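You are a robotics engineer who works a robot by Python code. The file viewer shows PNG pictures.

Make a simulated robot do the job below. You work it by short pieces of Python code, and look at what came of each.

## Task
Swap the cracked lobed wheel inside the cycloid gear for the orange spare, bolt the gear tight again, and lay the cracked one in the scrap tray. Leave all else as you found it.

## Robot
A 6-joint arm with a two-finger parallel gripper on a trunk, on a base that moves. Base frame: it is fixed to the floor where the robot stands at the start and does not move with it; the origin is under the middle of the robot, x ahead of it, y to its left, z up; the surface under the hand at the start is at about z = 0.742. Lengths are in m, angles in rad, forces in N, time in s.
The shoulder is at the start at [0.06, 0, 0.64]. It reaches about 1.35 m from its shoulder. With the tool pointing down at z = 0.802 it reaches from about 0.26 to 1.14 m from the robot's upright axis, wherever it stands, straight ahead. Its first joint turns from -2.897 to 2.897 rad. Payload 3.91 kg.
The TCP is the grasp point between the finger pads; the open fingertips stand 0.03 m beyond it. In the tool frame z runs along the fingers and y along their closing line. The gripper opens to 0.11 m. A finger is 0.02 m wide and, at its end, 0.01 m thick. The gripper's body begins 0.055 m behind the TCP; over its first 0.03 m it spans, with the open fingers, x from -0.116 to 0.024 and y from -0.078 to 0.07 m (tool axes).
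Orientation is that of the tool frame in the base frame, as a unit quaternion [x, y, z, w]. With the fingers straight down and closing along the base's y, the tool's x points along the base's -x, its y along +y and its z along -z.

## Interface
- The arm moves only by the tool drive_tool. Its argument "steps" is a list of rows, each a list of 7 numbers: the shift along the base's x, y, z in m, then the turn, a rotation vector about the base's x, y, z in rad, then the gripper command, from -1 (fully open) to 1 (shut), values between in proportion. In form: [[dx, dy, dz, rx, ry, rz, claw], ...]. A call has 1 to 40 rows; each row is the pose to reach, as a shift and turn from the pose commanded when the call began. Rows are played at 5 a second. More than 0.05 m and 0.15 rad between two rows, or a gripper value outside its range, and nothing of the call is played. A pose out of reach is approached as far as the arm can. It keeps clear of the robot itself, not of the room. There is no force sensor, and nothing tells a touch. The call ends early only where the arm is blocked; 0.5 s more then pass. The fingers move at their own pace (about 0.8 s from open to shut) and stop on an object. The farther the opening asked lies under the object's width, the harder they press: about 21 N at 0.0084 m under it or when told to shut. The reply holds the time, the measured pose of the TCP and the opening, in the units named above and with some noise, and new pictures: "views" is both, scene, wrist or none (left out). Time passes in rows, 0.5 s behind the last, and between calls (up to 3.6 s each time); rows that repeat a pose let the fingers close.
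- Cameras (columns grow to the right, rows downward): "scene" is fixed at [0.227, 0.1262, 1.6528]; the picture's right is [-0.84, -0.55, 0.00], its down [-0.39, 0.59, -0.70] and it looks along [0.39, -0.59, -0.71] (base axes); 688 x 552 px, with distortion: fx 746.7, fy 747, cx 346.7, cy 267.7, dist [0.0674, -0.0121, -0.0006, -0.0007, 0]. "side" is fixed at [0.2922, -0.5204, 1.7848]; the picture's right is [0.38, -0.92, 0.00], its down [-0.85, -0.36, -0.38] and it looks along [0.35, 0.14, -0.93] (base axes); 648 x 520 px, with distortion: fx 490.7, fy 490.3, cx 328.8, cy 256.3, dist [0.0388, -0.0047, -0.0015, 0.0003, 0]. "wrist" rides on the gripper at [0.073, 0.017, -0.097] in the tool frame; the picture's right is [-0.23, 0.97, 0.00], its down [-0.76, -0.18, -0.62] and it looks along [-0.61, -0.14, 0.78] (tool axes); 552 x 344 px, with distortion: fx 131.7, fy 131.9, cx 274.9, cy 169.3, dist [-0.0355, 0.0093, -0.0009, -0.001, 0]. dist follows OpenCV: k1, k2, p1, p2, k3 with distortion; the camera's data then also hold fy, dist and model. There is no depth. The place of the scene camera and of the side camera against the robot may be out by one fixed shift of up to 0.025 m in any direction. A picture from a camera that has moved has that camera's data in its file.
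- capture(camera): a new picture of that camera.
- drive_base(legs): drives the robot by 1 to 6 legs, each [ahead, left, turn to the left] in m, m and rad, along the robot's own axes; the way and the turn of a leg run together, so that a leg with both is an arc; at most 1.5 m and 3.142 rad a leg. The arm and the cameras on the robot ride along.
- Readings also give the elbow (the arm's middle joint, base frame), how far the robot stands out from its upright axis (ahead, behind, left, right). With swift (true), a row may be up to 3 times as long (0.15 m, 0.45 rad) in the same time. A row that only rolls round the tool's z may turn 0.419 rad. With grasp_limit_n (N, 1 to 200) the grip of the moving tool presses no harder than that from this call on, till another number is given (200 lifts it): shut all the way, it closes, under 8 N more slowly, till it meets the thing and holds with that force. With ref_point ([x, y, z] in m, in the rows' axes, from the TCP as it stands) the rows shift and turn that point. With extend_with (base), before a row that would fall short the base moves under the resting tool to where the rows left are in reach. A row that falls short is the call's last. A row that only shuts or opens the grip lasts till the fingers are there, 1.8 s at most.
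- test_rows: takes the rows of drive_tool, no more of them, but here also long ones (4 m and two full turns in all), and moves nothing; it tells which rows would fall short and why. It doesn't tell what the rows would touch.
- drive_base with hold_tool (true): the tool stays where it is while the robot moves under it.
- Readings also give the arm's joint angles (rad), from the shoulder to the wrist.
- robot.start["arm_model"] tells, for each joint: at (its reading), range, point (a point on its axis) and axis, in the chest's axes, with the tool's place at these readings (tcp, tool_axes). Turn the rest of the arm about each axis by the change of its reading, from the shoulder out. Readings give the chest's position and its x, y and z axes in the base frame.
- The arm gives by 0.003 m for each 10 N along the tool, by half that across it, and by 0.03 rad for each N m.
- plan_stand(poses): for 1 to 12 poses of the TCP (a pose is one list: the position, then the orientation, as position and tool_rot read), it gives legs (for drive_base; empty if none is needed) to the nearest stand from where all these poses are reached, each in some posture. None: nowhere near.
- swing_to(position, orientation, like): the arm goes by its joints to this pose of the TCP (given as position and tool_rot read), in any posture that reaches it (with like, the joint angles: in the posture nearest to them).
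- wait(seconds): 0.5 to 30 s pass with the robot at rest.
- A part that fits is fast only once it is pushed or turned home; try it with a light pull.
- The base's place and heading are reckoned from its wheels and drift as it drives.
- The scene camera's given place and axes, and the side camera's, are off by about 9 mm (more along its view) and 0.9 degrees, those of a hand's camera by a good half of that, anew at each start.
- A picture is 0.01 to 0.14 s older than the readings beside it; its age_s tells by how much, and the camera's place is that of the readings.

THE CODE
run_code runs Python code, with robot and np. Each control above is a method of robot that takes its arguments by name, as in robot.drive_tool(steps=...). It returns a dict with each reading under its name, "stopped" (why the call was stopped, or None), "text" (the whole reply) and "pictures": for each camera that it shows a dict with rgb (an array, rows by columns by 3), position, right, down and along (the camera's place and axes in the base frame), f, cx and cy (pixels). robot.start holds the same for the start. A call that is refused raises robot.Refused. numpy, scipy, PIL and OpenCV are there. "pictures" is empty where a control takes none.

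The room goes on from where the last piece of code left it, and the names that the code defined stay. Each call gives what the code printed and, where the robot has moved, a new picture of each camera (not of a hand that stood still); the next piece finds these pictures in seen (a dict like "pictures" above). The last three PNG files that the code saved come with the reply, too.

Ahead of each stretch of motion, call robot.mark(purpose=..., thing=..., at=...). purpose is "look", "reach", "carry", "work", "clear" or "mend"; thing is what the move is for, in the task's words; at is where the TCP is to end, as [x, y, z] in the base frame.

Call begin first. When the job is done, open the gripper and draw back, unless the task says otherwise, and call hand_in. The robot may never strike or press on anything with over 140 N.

Request:
begin()

```text
The code runs in /workdir/runs/start0.
t: 0.0
position: [0.6328, 0.1355, 1.0572]
tool_rot: [0.0, 1.0, 0.0, -0.001]
gripper_width: 0.1099
joint angles: [-0.232, -0.017, 0.0, 1.616, 0.0, 1.541, 0.232]
elbow: [0.0963, 0.0075, 1.2313]
robot x, y, heading: [-0.0021, -0.0008, -0.001]
stands out: [0.754, 0.305, 0.305, 0.305]
chest position: [0.062, -0.0002, 0.639]
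chest axes: [[1.0, 0.0, -0.0029], [0.0, 1.0, -0.0005], [0.0029, 0.0005, 1.0]]
at 0 s; pictures: scene, wrist, side
```

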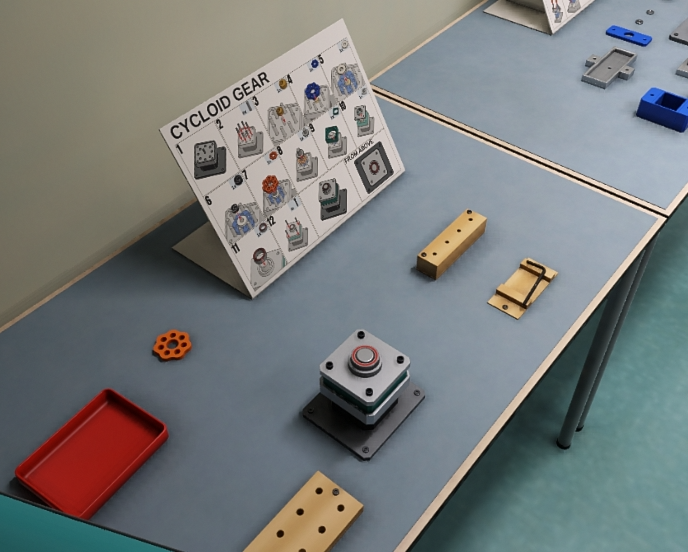

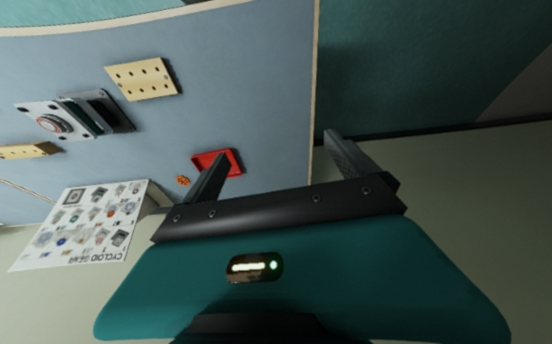

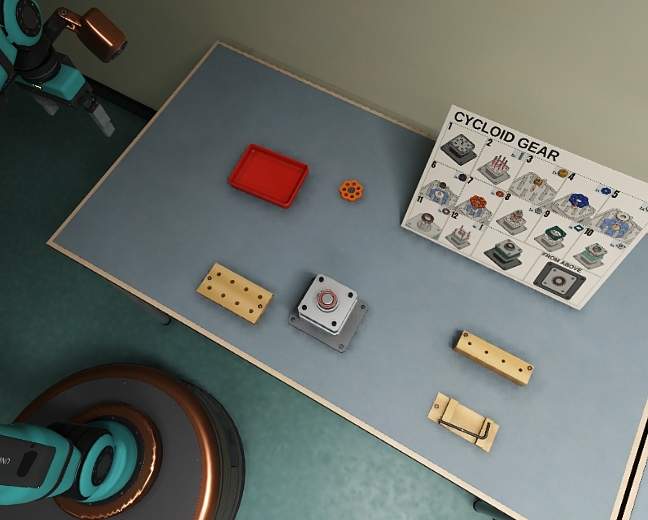

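```python
import cv2, json
from PIL import Image
st=robot.start
print(st.keys())
print(st['text'])
print(st['arm_model'])
for k,v in st['pictures'].items():
    print(k,{a:(b if a!='rgb' else b.shape) for a,b in v.items()})
def crop(p,box,s,name,interp=Image.LANCZOS):
    rgb=p['rgb'] if isinstance(p,dict) else p
    im=Image.fromarray(rgb.astype(np.uint8)).crop(box)
    im=im.resize((int(im.width*s),int(im.height*s)),interp); im.save(name); return im
P=st['pictures']
crop(P['scene'],(150,10,420,305),4.5,'a.png')
crop(P['side'],(395,95,648,315),5,'b.png')
crop(P['scene'],(280,310,440,470),7,'c.png')
```

```text
dict_keys(['stopped', 'text', 't', 'position', 'tool_rot', 'gripper_width', 'joint angles', 'elbow', 'robot x, y, heading', 'stands out', 'chest position', 'chest axes', 'pictures', 'arm_model'])
t: 0.0
position: [0.6328, 0.1355, 1.0572]
tool_rot: [0.0, 1.0, 0.0, -0.001]
gripper_width: 0.1099
joint angles: [-0.232, -0.017, 0.0, 1.616, 0.0, 1.541, 0.232]
elbow: [0.0963, 0.0075, 1.2313]
robot x, y, heading: [-0.0021, -0.0008, -0.001]
stands out: [0.754, 0.305, 0.305, 0.305]
chest position: [0.062, -0.0002, 0.639]
chest axes: [[1.0, 0.0, -0.0029], [0.0, 1.0, -0.0005], [0.0029, 0.0005, 1.0]]
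{'at': [-0.23283, -0.01763, 0.0, 1.61565, -0.00052, 1.54147, 0.23283], 'range': [[-2.86234, 2.86234], [-1.46608, 2.05949], [0.0, 0.0], [0.03491, 2.56563], [-2.86234, 2.86234], [-2.00713, 2.00713], [-3.00197, 3.00197]], 'point': [[-0.0014, -0.0002, -0.1493], [-0.0019, -0.0003, 0.0007], [-0.0054, -0.0011, 0.1785], [0.0313, 0.0077, 0.5943], [0.2027, 0.0484, 0.6363], [0.5646, 0.1342, 0.6272], [0.565, 0.1342, 0.5572]], 'axis': [[0.0029, 0.0005, -1.0], [-0.2308, 0.973, -0.0002], [0.0, 0.0, 0.0], [-0.2308, 0.973, -0.0002], [0.9727, 0.2307, -0.0244], [-0.2308, 0.973, -0.0007], [0.0049, 0.0005, -1.0]], 'slides': [False, False, False, False, False, False, False], 'tcp': [0.5656, 0.1343, 0.4222], 'tool_axes': [[-1.0, 0.0, -0.0049], [0.0, 1.0, 0.0005], [0.0049, 0.0005, -1.0]]}
scene {'position': array([0.227 , 0.1262, 1.6528]), 'right': array([-0.8366, -0.5479,  0.    ]), 'down': array([-0.389 ,  0.594 , -0.7041]), 'along': array([ 0.3858, -0.5891, -0.7101]), 'f': 746.7, 'cx': 346.7, 'cy': 267.7, 'fy': 747.0, 'dist': array([ 0.0674, -0.0121, -0.0006, -0.0007,  0.    ]), 'model': 'radial', 'age_s': 0.046, 'rgb': (552, 688, 3)}
wrist {'position': array([0.5579, 0.1525, 1.1547]), 'right': array([ 0.2259,  0.9741, -0.0011]), 'down': array([ 0.7632, -0.1763,  0.6216]), 'along': array([ 0.6054, -0.1412, -0.7833]), 'f': 131.7, 'cx': 274.9, 'cy': 169.3, 'fy': 131.9, 'dist': array([-0.0355,  0.0093, -0.0009, -0.001 ,  0.    ]), 'model': 'radial', 'age_s': 0.016, 'rgb': (344, 552, 3)}
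side {'position': array([ 0.2922, -0.5204,  1.7848]), 'right': array([ 0.3836, -0.9235,  0.    ]), 'down': array([-0.855 , -0.3552, -0.378 ]), 'along': array([ 0.3491,  0.145 , -0.9258]), 'f': 490.7, 'cx': 328.8, 'cy': 256.3, 'fy': 490.3, 'dist': array([ 0.0388, -0.0047, -0.0015,  0.0003,  0.    ]), 'model': 'radial', 'age_s': 0.034, 'rgb': (520, 648, 3)}
at 0 s; pictures: a.png, b.png, c.png
```

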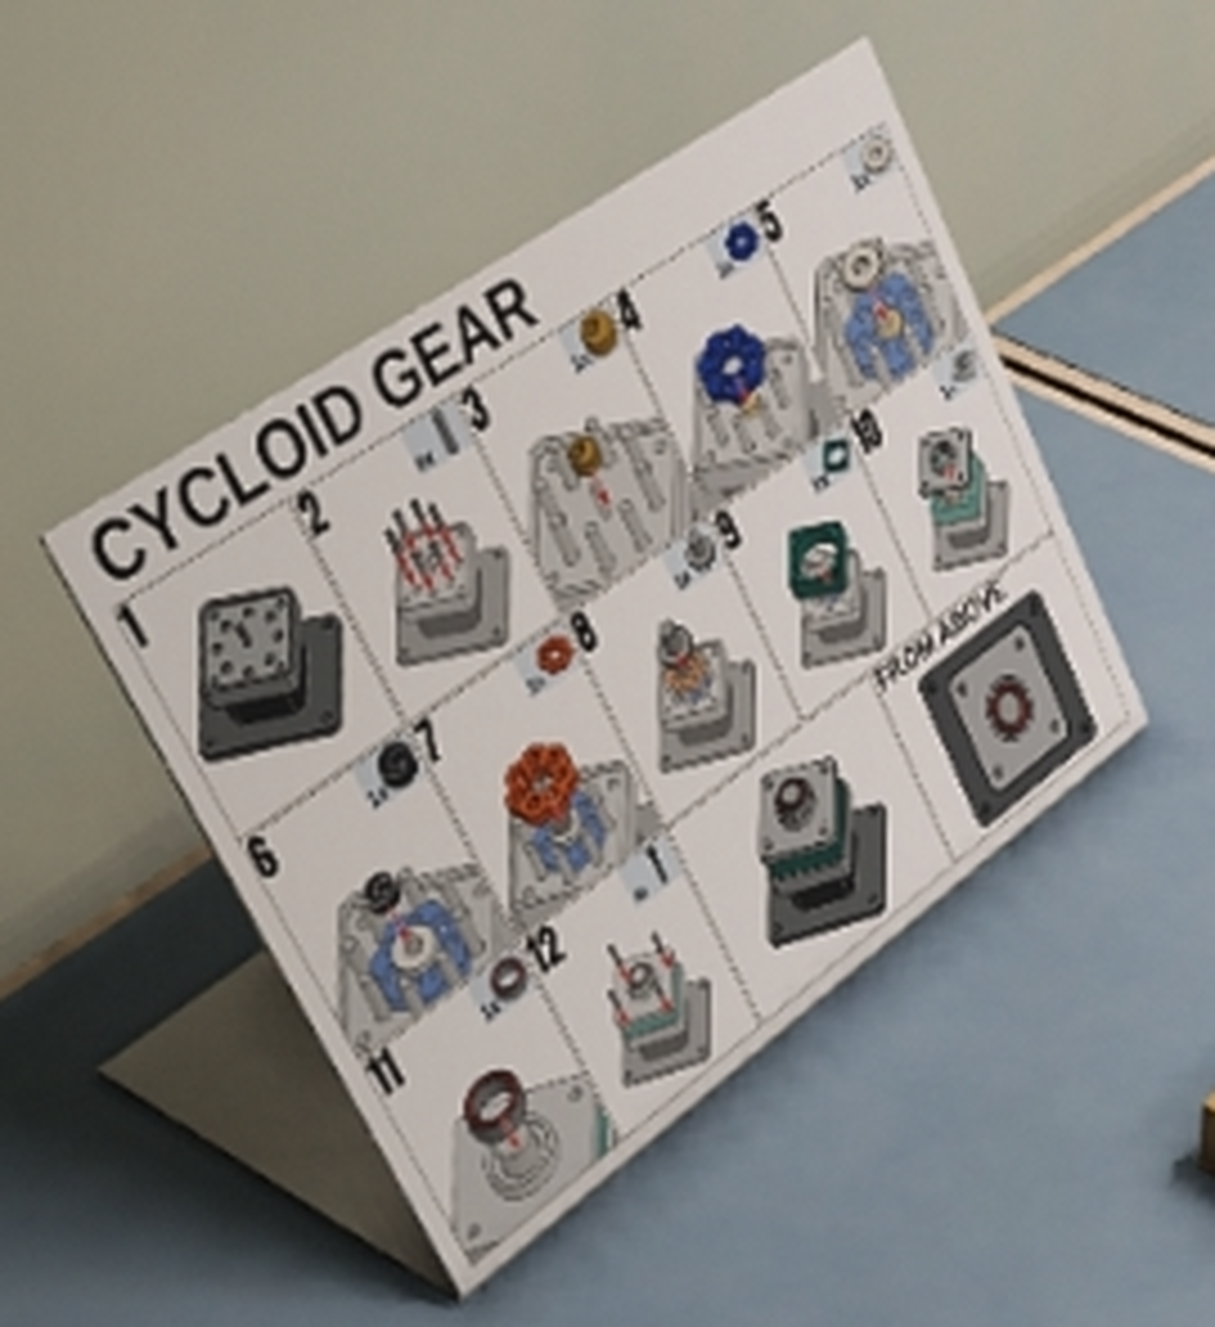

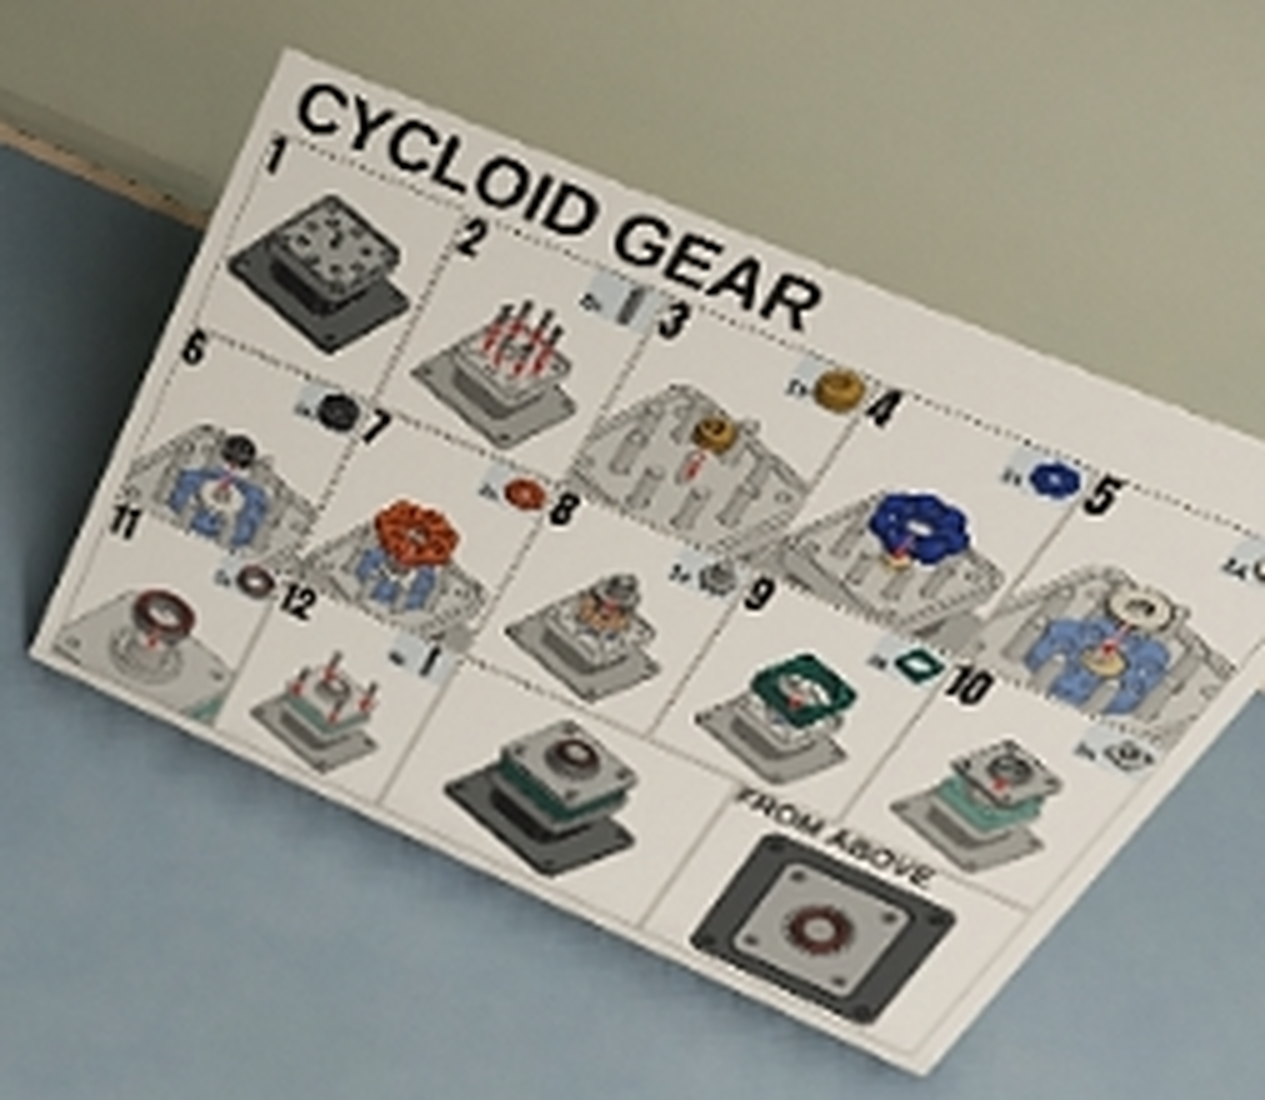

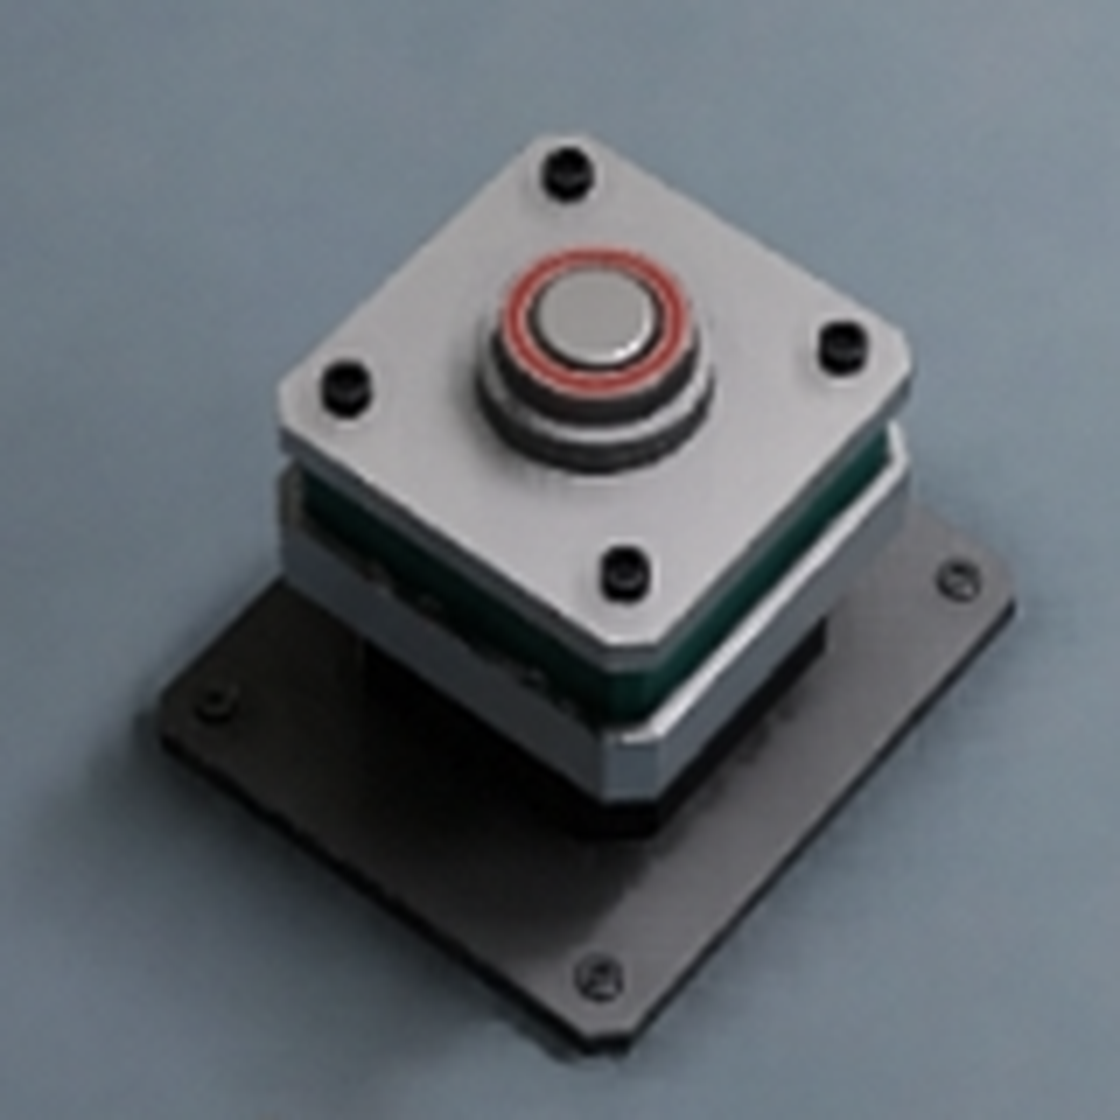

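```python
import time
def avg(cam,n=8):
    acc=None
    for i in range(n):
        r=robot.capture(camera=cam); p=r['pictures'][cam]
        acc=p['rgb'].astype(float) if acc is None else acc+p['rgb']
    q=dict(p); q['rgb']=acc/n; return q
t0=time.time()
S0=avg('scene',12); D0=avg('side',12)
print(time.time()-t0)
r=robot.capture(camera='wrist'); print(r['text'])
def crop(p,box,s,name,interp=cv2.INTER_CUBIC,gamma=1.0,grid=0):
    rgb=p['rgb'] if isinstance(p,dict) else p
    x0,y0,x1,y1=[int(v) for v in box]
    a=rgb[y0:y1,x0:x1].astype(np.float32)
    a=cv2.resize(a,None,fx=s,fy=s,interpolation=interp)
    a=(255*(np.clip(a,0,255)/255)**gamma).astype(np.uint8).copy()
    if grid:
        for x in range((x0//grid+1)*grid,x1,grid):
            X=int((x-x0+.5)*s); cv2.line(a,(X,0),(X,8),(255,255,0),1); cv2.putText(a,str(x),(X-12,20),0,.4,(255,255,0),1)
        for y in range((y0//grid+1)*grid,y1,grid):
            Y=int((y-y0+.5)*s); cv2.line(a,(0,Y),(8,Y),(255,255,0),1); cv2.putText(a,str(y),(10,Y+4),0,.4,(255,255,0),1)
    if name: Image.fromarray(a).save(name)
    return a
crop(S0,(405,195,570,330),7,'a.png',grid=10,gamma=.8)
crop(D0,(415,315,545,460),8,'b.png',grid=10,gamma=.8)
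crop(D0,(185,245,380,360),6,'c.png',grid=10,gamma=.8)
```

```text
9.563276529312134
taken
at 0 s; pictures: a.png, b.png, c.png
```

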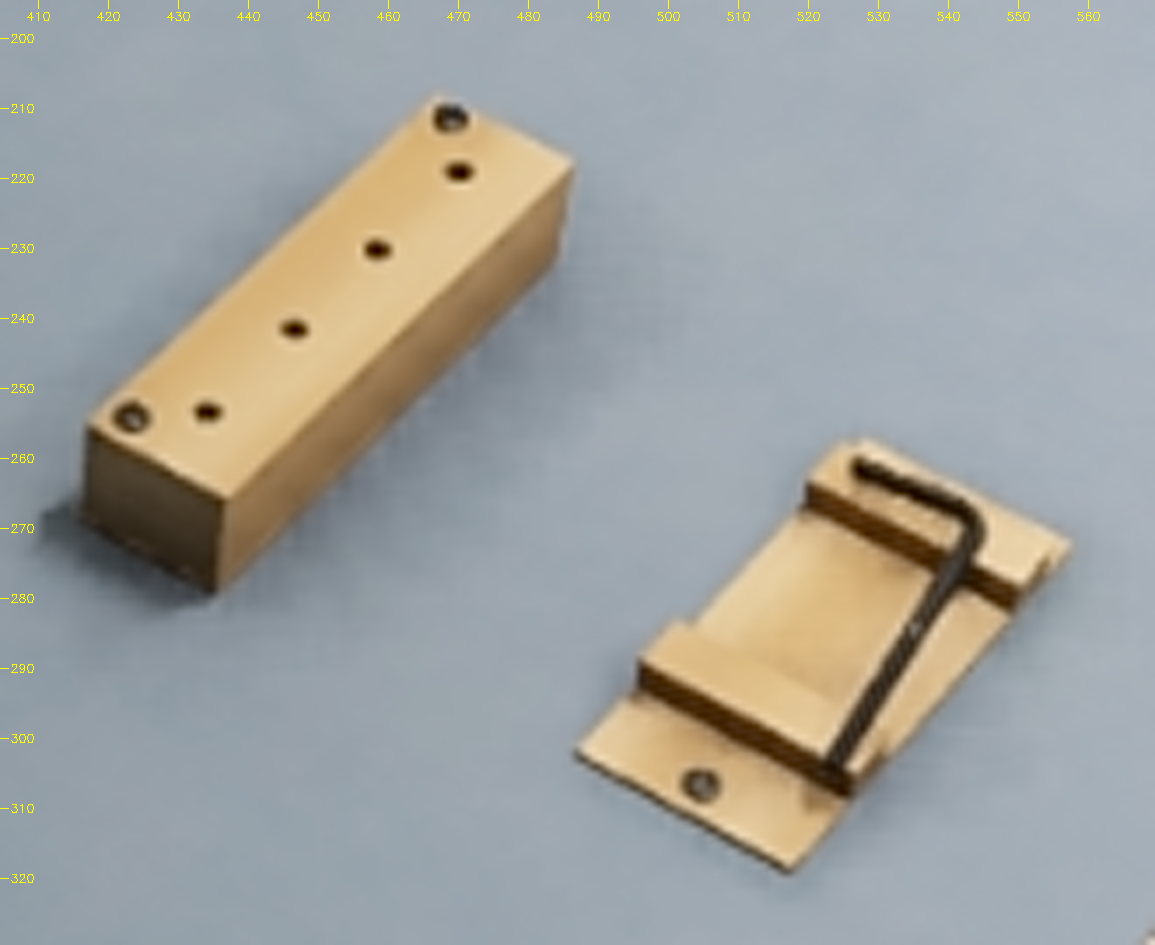

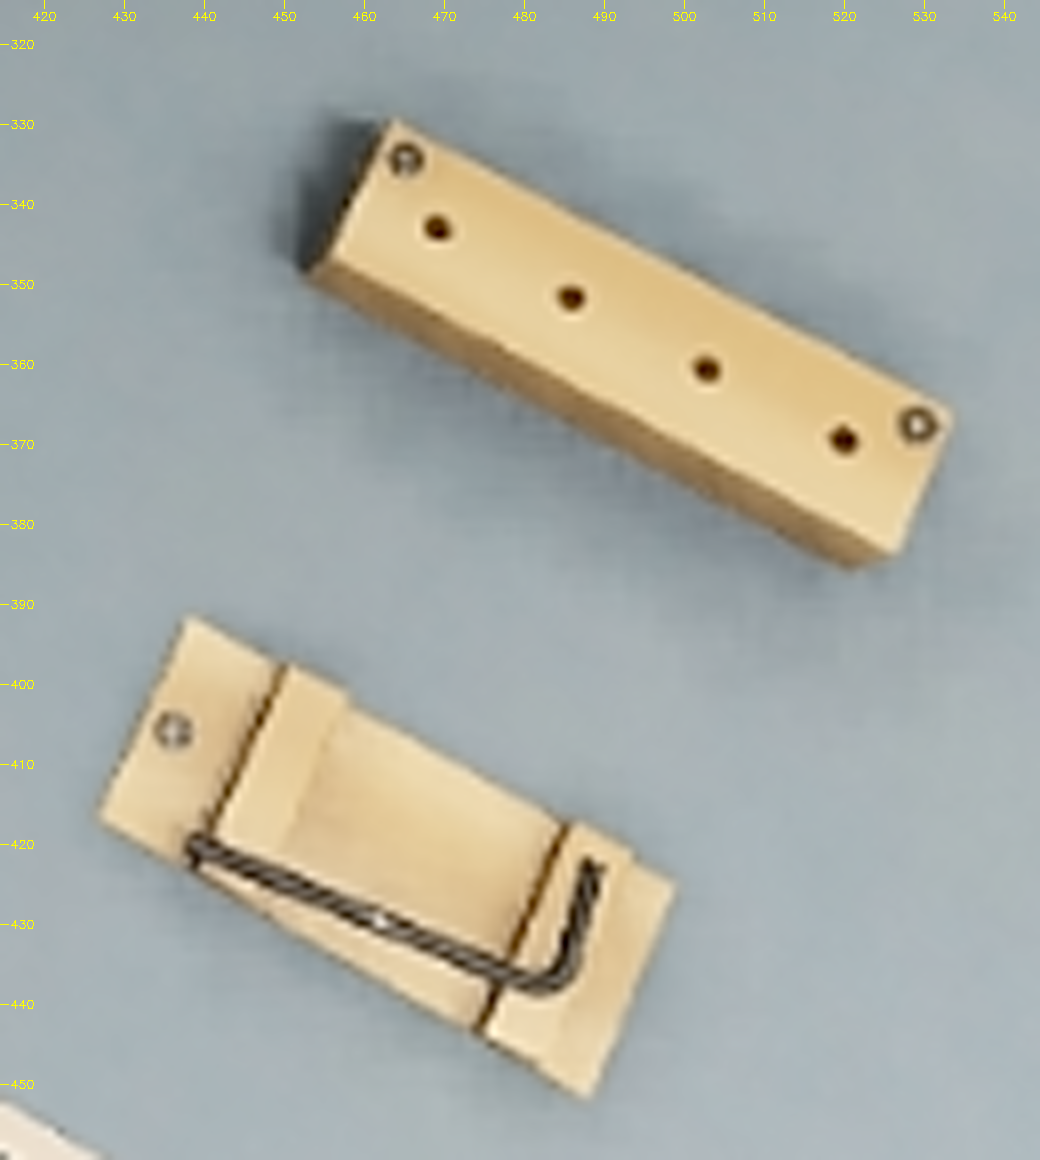

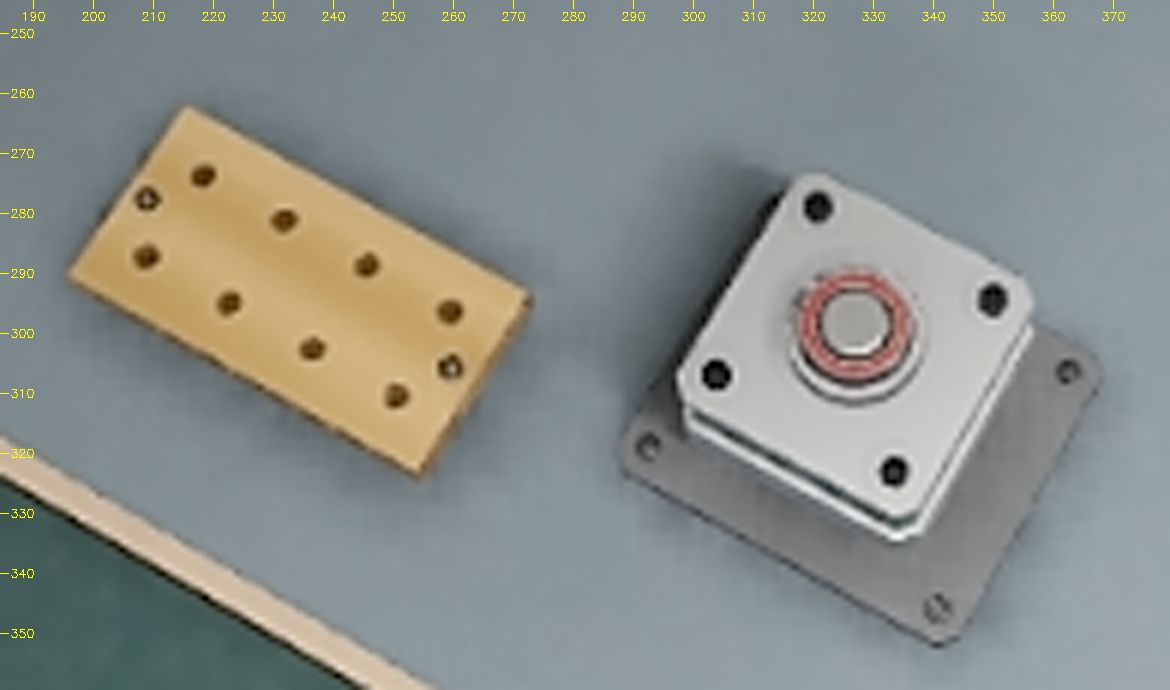

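```python
def K(p): return np.array([[p['f'],0,p['cx']],[0,p['fy'],p['cy']],[0,0,1.]])
def Rm(p):
    R=np.array([p['right'],p['down'],p['along']],float)
    u,s,vt=np.linalg.svd(R); return u@vt
def ray(p,uv):
    uv=np.array(uv,float).reshape(-1,1,2)
    n=cv2.undistortPointsIter(uv,K(p),np.array(p['dist'],float),None,None,(3,100,1e-9)).reshape(-1,2)
    d=np.c_[n,np.ones(len(n))]@Rm(p); return d/np.linalg.norm(d,axis=1,keepdims=True)
def proj(p,X):
    X=np.array(X,float).reshape(-1,3); c=(X-p['position'])@Rm(p).T
    x=c[:,0]/c[:,2]; y=c[:,1]/c[:,2]; k1,k2,p1,p2,k3=p['dist']; r2=x*x+y*y
    f=1+k1*r2+k2*r2*r2+k3*r2**3
    xd=x*f+2*p1*x*y+p2*(r2+2*x*x); yd=y*f+p1*(r2+2*y*y)+2*p2*x*y
    return np.c_[xd*p['f']+p['cx'],yd*p['fy']+p['cy']]
def onz(p,uv,z):
    d=ray(p,uv); t=(z-p['position'][2])/d[:,2]; return p['position']+d*t[:,None]
def tri(obs):
    A=np.zeros((3,3));b=np.zeros(3); L=[]
    for p,uv in obs:
        d=ray(p,uv)[0]; M=np.eye(3)-np.outer(d,d); A+=M; b+=M@p['position']; L.append((M,p['position']))
    X=np.linalg.solve(A,b); return X,[round(float(np.linalg.norm(M@(X-c))),4) for M,c in L]
np.set_printoptions(precision=4,suppress=True,linewidth=160)
TL=tri([(S0,(159,129.3)),(D0,(452,104))]); BL=tri([(S0,(252,298.5)),(D0,(400.5,225.5))]); BR=tri([(S0,(405,170)),(D0,(580.3,310))])
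print(TL,BL,BR)
def rect(p,quad,W,H):
    n=cv2.undistortPoints(np.array(quad,float).reshape(-1,1,2),K(p),np.array(p['dist'])).reshape(-1,2)
    Hm=cv2.getPerspectiveTransform(np.float32([[0,0],[W,0],[W,H],[0,H]]),np.float32(n))
    xx,yy=np.meshgrid(np.arange(W),np.arange(H)); q=np.stack([xx,yy,np.ones_like(xx)],-1).reshape(-1,3)@Hm.T
    uv=proj(p,q@Rm(p)*np.sign(q[:,2:3])+p['position']).astype(np.float32)
    return cv2.remap(p['rgb'].astype(np.float32),uv[:,0].reshape(H,W),uv[:,1].reshape(H,W),cv2.INTER_LANCZOS4)
a=rect(S0,[(159,129.3),(342.5,17.7),(405,170),(252,298.5)],1800,1300)
a=a+0.8*(a-cv2.GaussianBlur(a,(0,0),6))
Image.fromarray(np.clip(a*1.15,0,255).astype(np.uint8)).save('a.png')
```

```text
(array([ 0.9687, -0.4976,  1.0088]), [0.0019, 0.0019]) (array([ 0.8171, -0.4836,  0.7435]), [0.0041, 0.0041]) (array([ 0.7703, -0.9069,  0.7531]), [0.0025, 0.0025])
at 0 s; pictures: a.png
```

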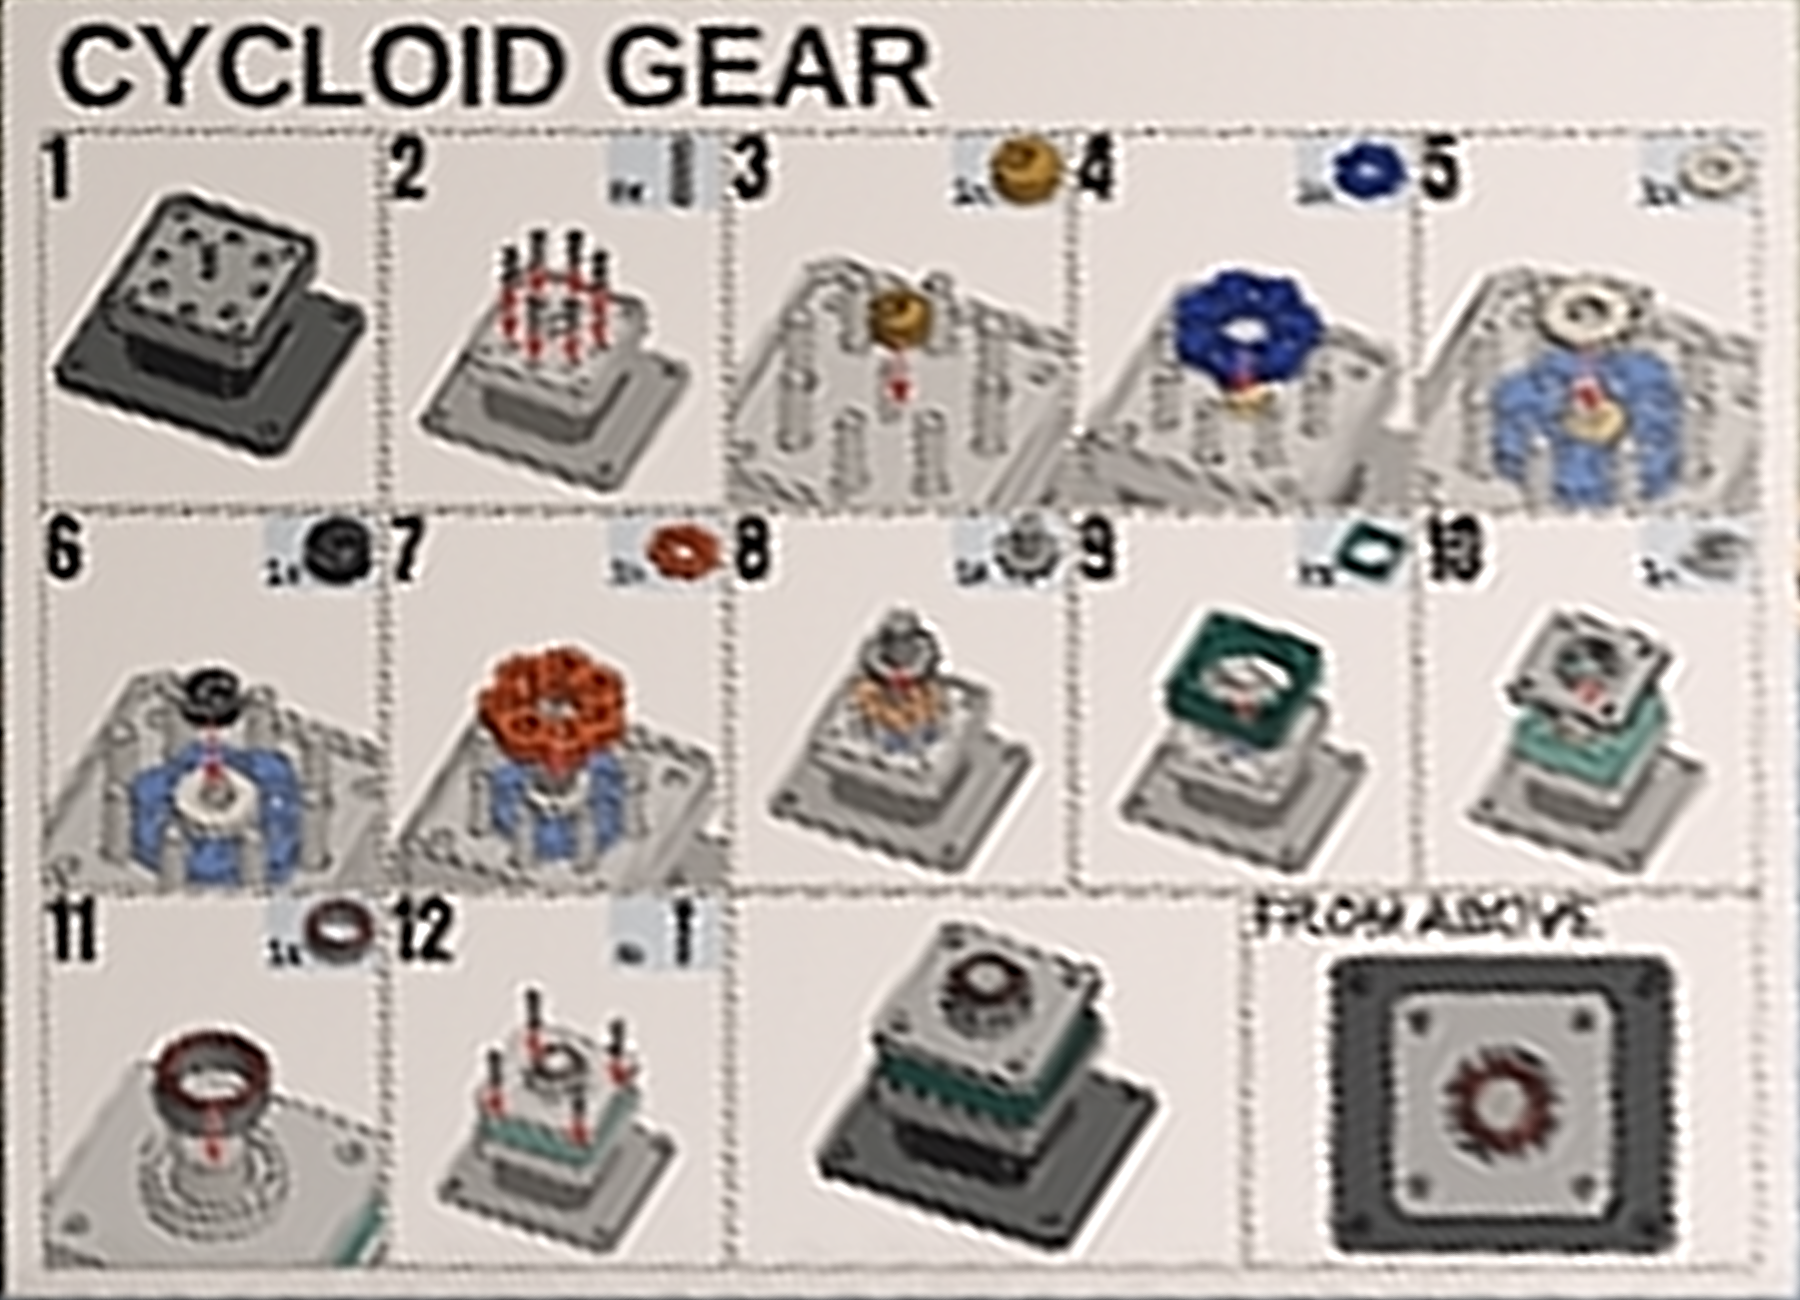

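```python
crop(S0,(140,318,205,372),16,'a.png',grid=10,gamma=.9)
crop(D0,(325,165,378,215),16,'b.png',grid=10,gamma=.9)
crop(S0,(235,315,440,552),5,'c.png',grid=10,gamma=.7)
```

```text
at 0 s; pictures: a.png, b.png, c.png
```

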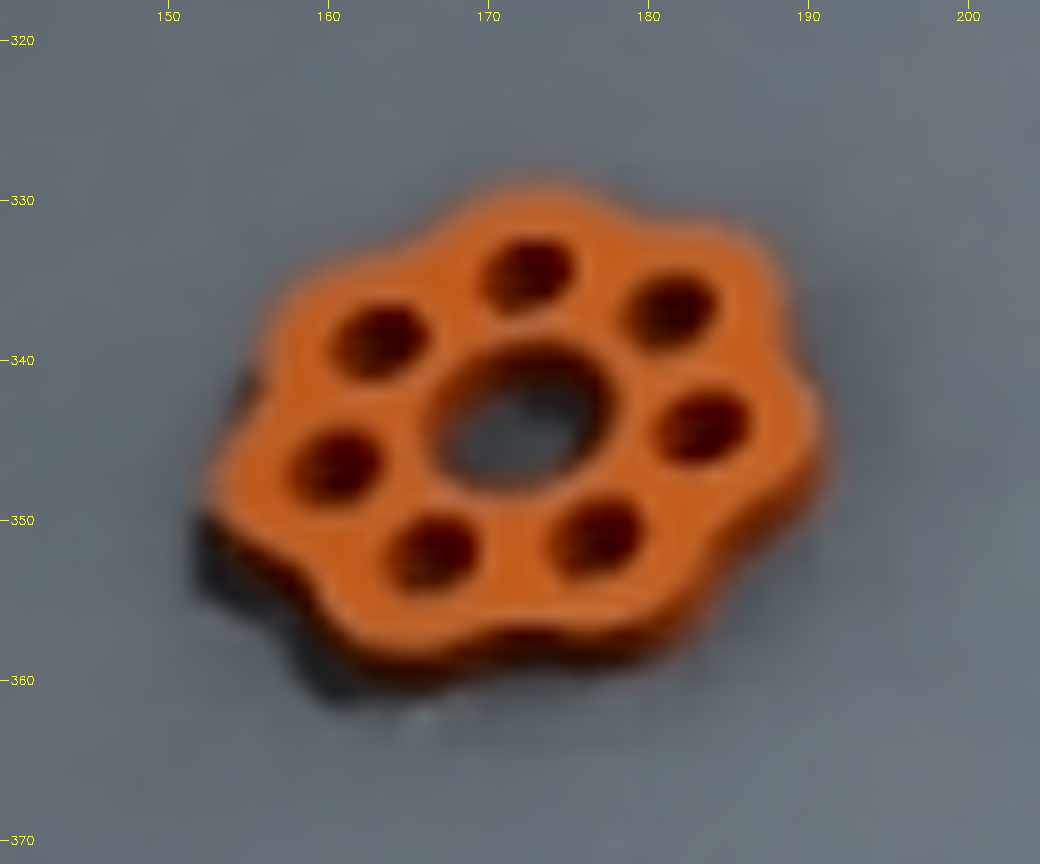

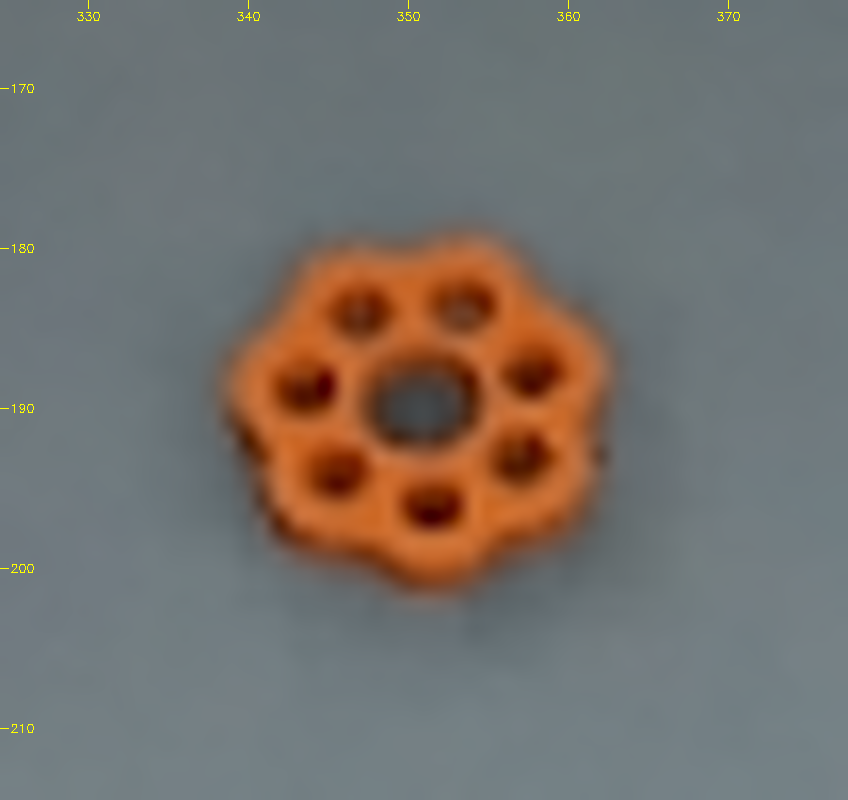

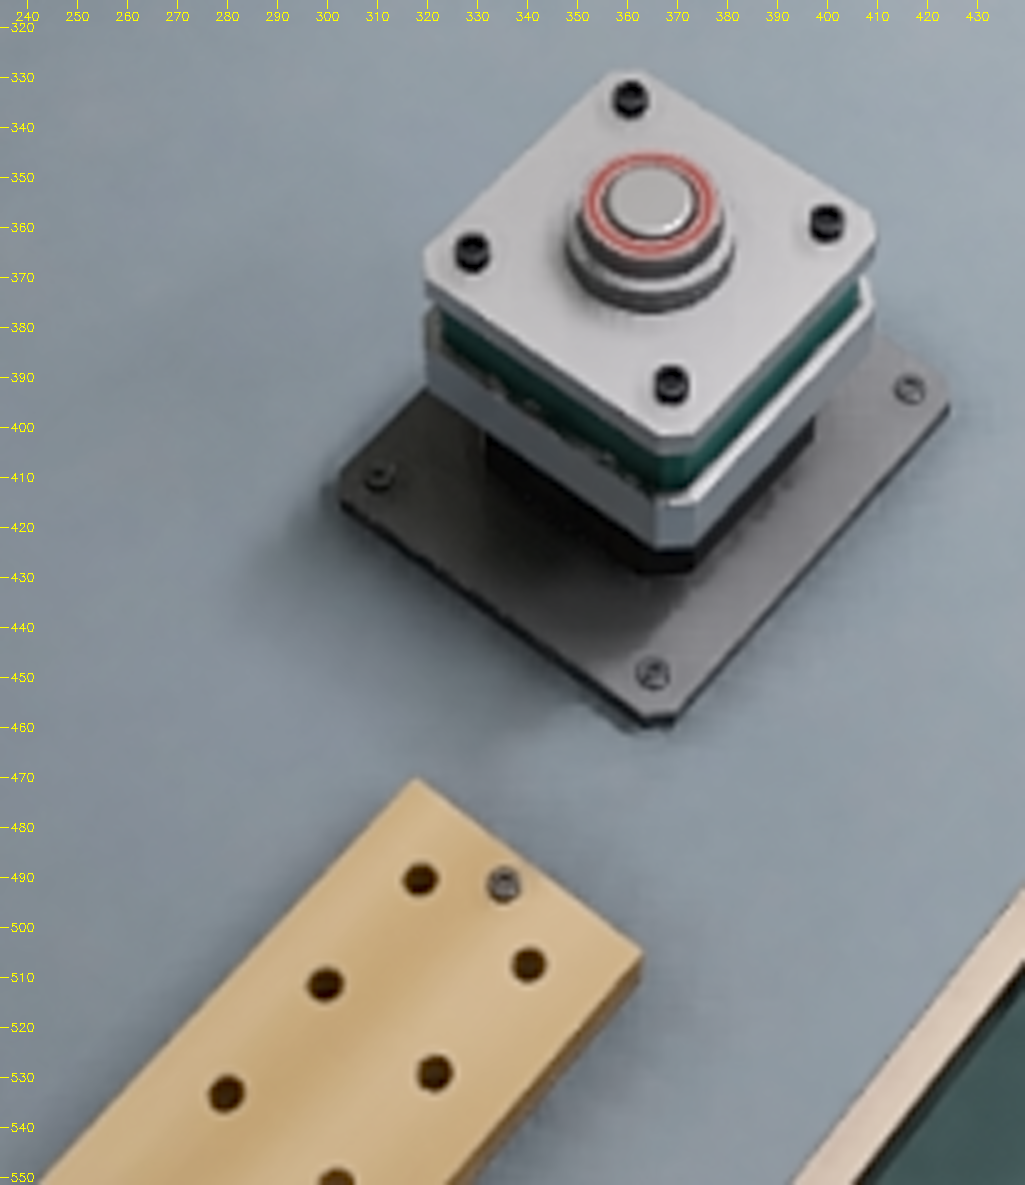

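```python
from scipy.optimize import least_squares
from scipy.spatial.transform import Rotation as Rot
def gray(p): 
    a=p['rgb'] if isinstance(p,dict) else p
    return a.astype(np.float32)@np.float32([.3,.59,.11])
def blob(p,uv,r,sign=1,ch=None,it=4):
    g=gray(p) if ch is None else p['rgb'][...,ch].astype(float)
    u,v=uv
    for _ in range(it):
        R=int(r+3); x0=int(round(u)); y0=int(round(v))
        xs=np.arange(max(0,x0-R),min(g.shape[1],x0+R+1)); ys=np.arange(max(0,y0-R),min(g.shape[0],y0+R+1))
        xx,yy=np.meshgrid(xs,ys); a=g[yy,xx]; d=np.hypot(xx-u,yy-v)
        bg=np.median(a[(d>r)&(d<r+1.3)]); w=sign*(bg-a); mx=w[d<r].max()
        w=np.clip((w/mx-.15)/.6,0,1)*np.clip(r+.5-d,0,1)
        u=(w*xx).sum()/w.sum(); v=(w*yy).sum()/w.sum()
    return np.array([u,v])
F={ # scene, side
'B0':((360.6,334.4),(350,294.5),5,3.6),'B1':((399.9,359.1),(333.5,323),5,3.6),'B2':((368.8,391.5),(303.8,307),5,3.6),'B3':((329,365),(320.8,279),5,3.6),
'H0':((434.2,253.3),(469.2,343),3.5,3),'H1':((446.6,241.6),(485.8,351.7),3.5,3),'H2':((458.3,230.2),(502.8,360.7),3.5,3),'H3':((470,219),(520,369.5),3.5,3),
'Hs0':((423.3,254),(465.2,334.4),3.4,2.8),'Hs1':((469,211.4),(529.1,367.5),3.4,2.8),
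'Ks':((504.6,306.6),(436.1,405.8),3.8,3.2),
'P0':((318.5,490.3),(259.5,296.4),5,3.3),'P1':((299.6,511.3),(245.7,288.7),5,3.3),'P2':((279.8,533.3),(231.9,281.1),5,3.3),
'P4':((340.2,507.5),(250.5,310.4),5,3.3),'P5':((321.4,529.1),(236.6,302.6),5,3.3),
'Ps':((335.3,491.6),(259.7,305.8),4.5,3),
'G1':((416.5,392.4),(340.6,345.8),4,3),'G2':((365.1,449.3),(292.6,318.8),4,3),
}
OS={};OD={};X0={}
for k,(a,b,ra,rb) in F.items():
    OS[k]=blob(S0,a,ra) if k[0] in 'BHP' and 's' not in k else np.array(a,float)
    OD[k]=blob(D0,b,rb) if k[0] in 'BHP' and 's' not in k else np.array(b,float)
    X0[k],e=tri([(S0,OS[k]),(D0,OD[k])]); print(k,OS[k],OD[k],X0[k],e)
for n,a,b in [('keytip',(523.3,304.6),(438,420.2)),('keydot',(535.2,284.3),(462,429.5)),('keyshort',(526.5,261),(488.6,421.8)),('keybend',(544,269),(484,437)),('spare',(172,343.6),(350.8,189.5)),('shaft',(364.6,354.8),(327,298.3)),('tray1',(107,389),(308.5,165.5)),('tray2',(168,428),(290,207.5)),('tray3',(14.5,471),(251,143.5))]:
    print(n,tri([(S0,a),(D0,b)]))
for a,b in [('B0','B1'),('B1','B2'),('B2','B3'),('B3','B0'),('H0','H3'),('P0','P2'),('P0','P4'),('G1','G2')]:
    d=X0[b]-X0[a]; print(a,b,np.linalg.norm(d),np.degrees(np.arctan2(d[1],d[0])))
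```

```text
B0 [360.5291 334.5926] [349.9865 294.5235] [ 0.5821 -0.4449  0.8446] [0.0042, 0.0042]
B1 [399.815  359.3472] [333.566  323.1288] [ 0.5145 -0.4369  0.8454] [0.0047, 0.0047]
B2 [368.7314 391.6958] [303.972  307.0092] [ 0.5226 -0.3701  0.8434] [0.0049, 0.0049]
B3 [328.9031 365.2542] [320.866  279.0164] [ 0.5906 -0.3779  0.8423] [0.0045, 0.0045]
H0 [434.2233 253.4042] [469.2071 343.0519] [ 0.5988 -0.7031  0.784 ] [0.0034, 0.0034]
H1 [446.5811 241.5526] [485.9538 351.8256] [ 0.5945 -0.739   0.7849] [0.0032, 0.0032]
H2 [458.4053 230.2143] [502.9139 360.7044] [ 0.5904 -0.7749  0.7853] [0.0029, 0.0029]
H3 [470.1245 219.0747] [520.0162 369.5908] [ 0.586  -0.8102  0.7868] [0.0029, 0.0029]
Hs0 [423.3 254. ] [465.2 334.4] [ 0.6125 -0.6901  0.7858] [0.0033, 0.0033]
Hs1 [469.  211.4] [529.1 367.5] [ 0.5961 -0.825   0.789 ] [0.0031, 0.0031]
Ks [504.6 306.6] [436.1 405.8] [ 0.4586 -0.6828  0.7564] [0.0044, 0.0044]
P0 [318.6583 490.5162] [259.5341 296.5243] [ 0.5278 -0.2568  0.7555] [0.0061, 0.0061]
P1 [299.6619 511.5247] [245.7101 288.8196] [ 0.5324 -0.2206  0.7538] [0.0063, 0.0063]
P2 [279.8731 533.3583] [231.8857 281.3322] [ 0.5367 -0.1843  0.7527] [0.0063, 0.0063]
P4 [340.3136 507.5504] [250.6342 310.5629] [ 0.4916 -0.2527  0.7553] [0.0064, 0.0064]
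P5 [321.5056 529.2249] [236.6035 302.7751] [ 0.4959 -0.2165  0.754 ] [0.0065, 0.0065]
Ps [335.3 491.6] [259.7 305.8] [ 0.5085 -0.2667  0.7572] [0.0063, 0.0063]
G1 [416.5 392.4] [340.6 345.8] [ 0.4961 -0.4611  0.7551] [0.0054, 0.0054]
G2 [365.1 449.3] [292.6 318.8] [ 0.5108 -0.3433  0.7512] [0.0061, 0.0061]
keytip (array([ 0.4326, -0.6925,  0.7677]), [0.0042, 0.0042])
keydot (array([ 0.4335, -0.7395,  0.7726]), [0.0042, 0.0042])
keyshort (array([ 0.4674, -0.7833,  0.7711]), [0.0042, 0.0042])
keybend (array([ 0.4366, -0.7829,  0.7697]), [0.0048, 0.0048])
spare (array([ 0.8614, -0.3407,  0.7445]), [0.0044, 0.0044])
shaft (array([ 0.5524, -0.4074,  0.8602]), [0.0045, 0.0045])
tray1 (array([ 0.8777, -0.2225,  0.7533]), [0.0057, 0.0057])
tray2 (array([ 0.7612, -0.2248,  0.7441]), [0.0038, 0.0038])
tray3 (array([ 0.8823, -0.0644,  0.752 ]), [0.0053, 0.0053])
B0 B1 0.06812901474704647 173.26071223552643
B1 B2 0.06735954817641908 83.10611672744166
B2 B3 0.06846019173257345 -6.600723212120871
B3 B0 0.06754028772988156 -97.16968234093254
H0 H3 0.10792190826905682 -96.85655417492664
P0 P2 0.07306850432580472 83.04860006614263
P0 P4 0.03650170268967077 173.57527877454277
G1 G2 0.11873940780520975 82.92006601132445
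at 0 s; pictures: none, as the robot has not moved
```

```python
W0=avg('wrist',8)
crop(W0,(0,0,552,344),3,'a.png',grid=20,gamma=.7)
a=crop(D0,(0,0,160,160),7,None,grid=10,gamma=.7)
Rt=Rot.from_quat(st['tool_rot']).as_matrix(); pt=np.array(st['position'])
for q in [(0,0,0),(0,.055,.03),(0,-.055,.03),(.073,.017,-.097),(-.116,0,-.07)]:
    uv=proj(D0,pt+Rt@np.array(q))[0]; print(q,uv, proj(W0,pt+Rt@np.array(q))[0] if q[0]==0 else '')
    cv2.circle(a,(int((uv[0]+.5)*7),int((uv[1]+.5)*7)),5,(255,0,0),-1)
Image.fromarray(a).save('b.png')
print(onz(D0,[(47,242),(520,519),(300,385),(216,40),(648,401),(618,519)],0.742))
r=robot.capture(camera='scene'); print({k:v for k,v in r.items() if k!='pictures'})
print([m for m in dir(robot) if not m.startswith('_')])
```

```text
(0, 0, 0) [ 62.5301 116.4875] [275.3909 168.8245]
(0, 0.055, 0.03) [ 45.1014 117.3023] [325.4476 142.2576]
(0, -0.055, 0.03) [ 96.9098 136.9233] [230.0201 161.2925]
(0.073, 0.017, -0.097) [ -6.2029 107.6817] 
(-0.116, 0, -0.07) [80.0649 39.559 ] 
[[ 0.4695  0.2537  0.742 ]
 [ 0.3332 -0.8886  0.742 ]
 [ 0.3965 -0.4125  0.742 ]
 [ 1.1622  0.1788  0.742 ]
 [ 0.6402 -1.0727  0.742 ]
 [ 0.4044 -1.0534  0.742 ]]
{'stopped': None, 'text': 'taken', 'taken': ''}
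['Refused', 'start']
at 0 s; pictures: a.png, b.png
```

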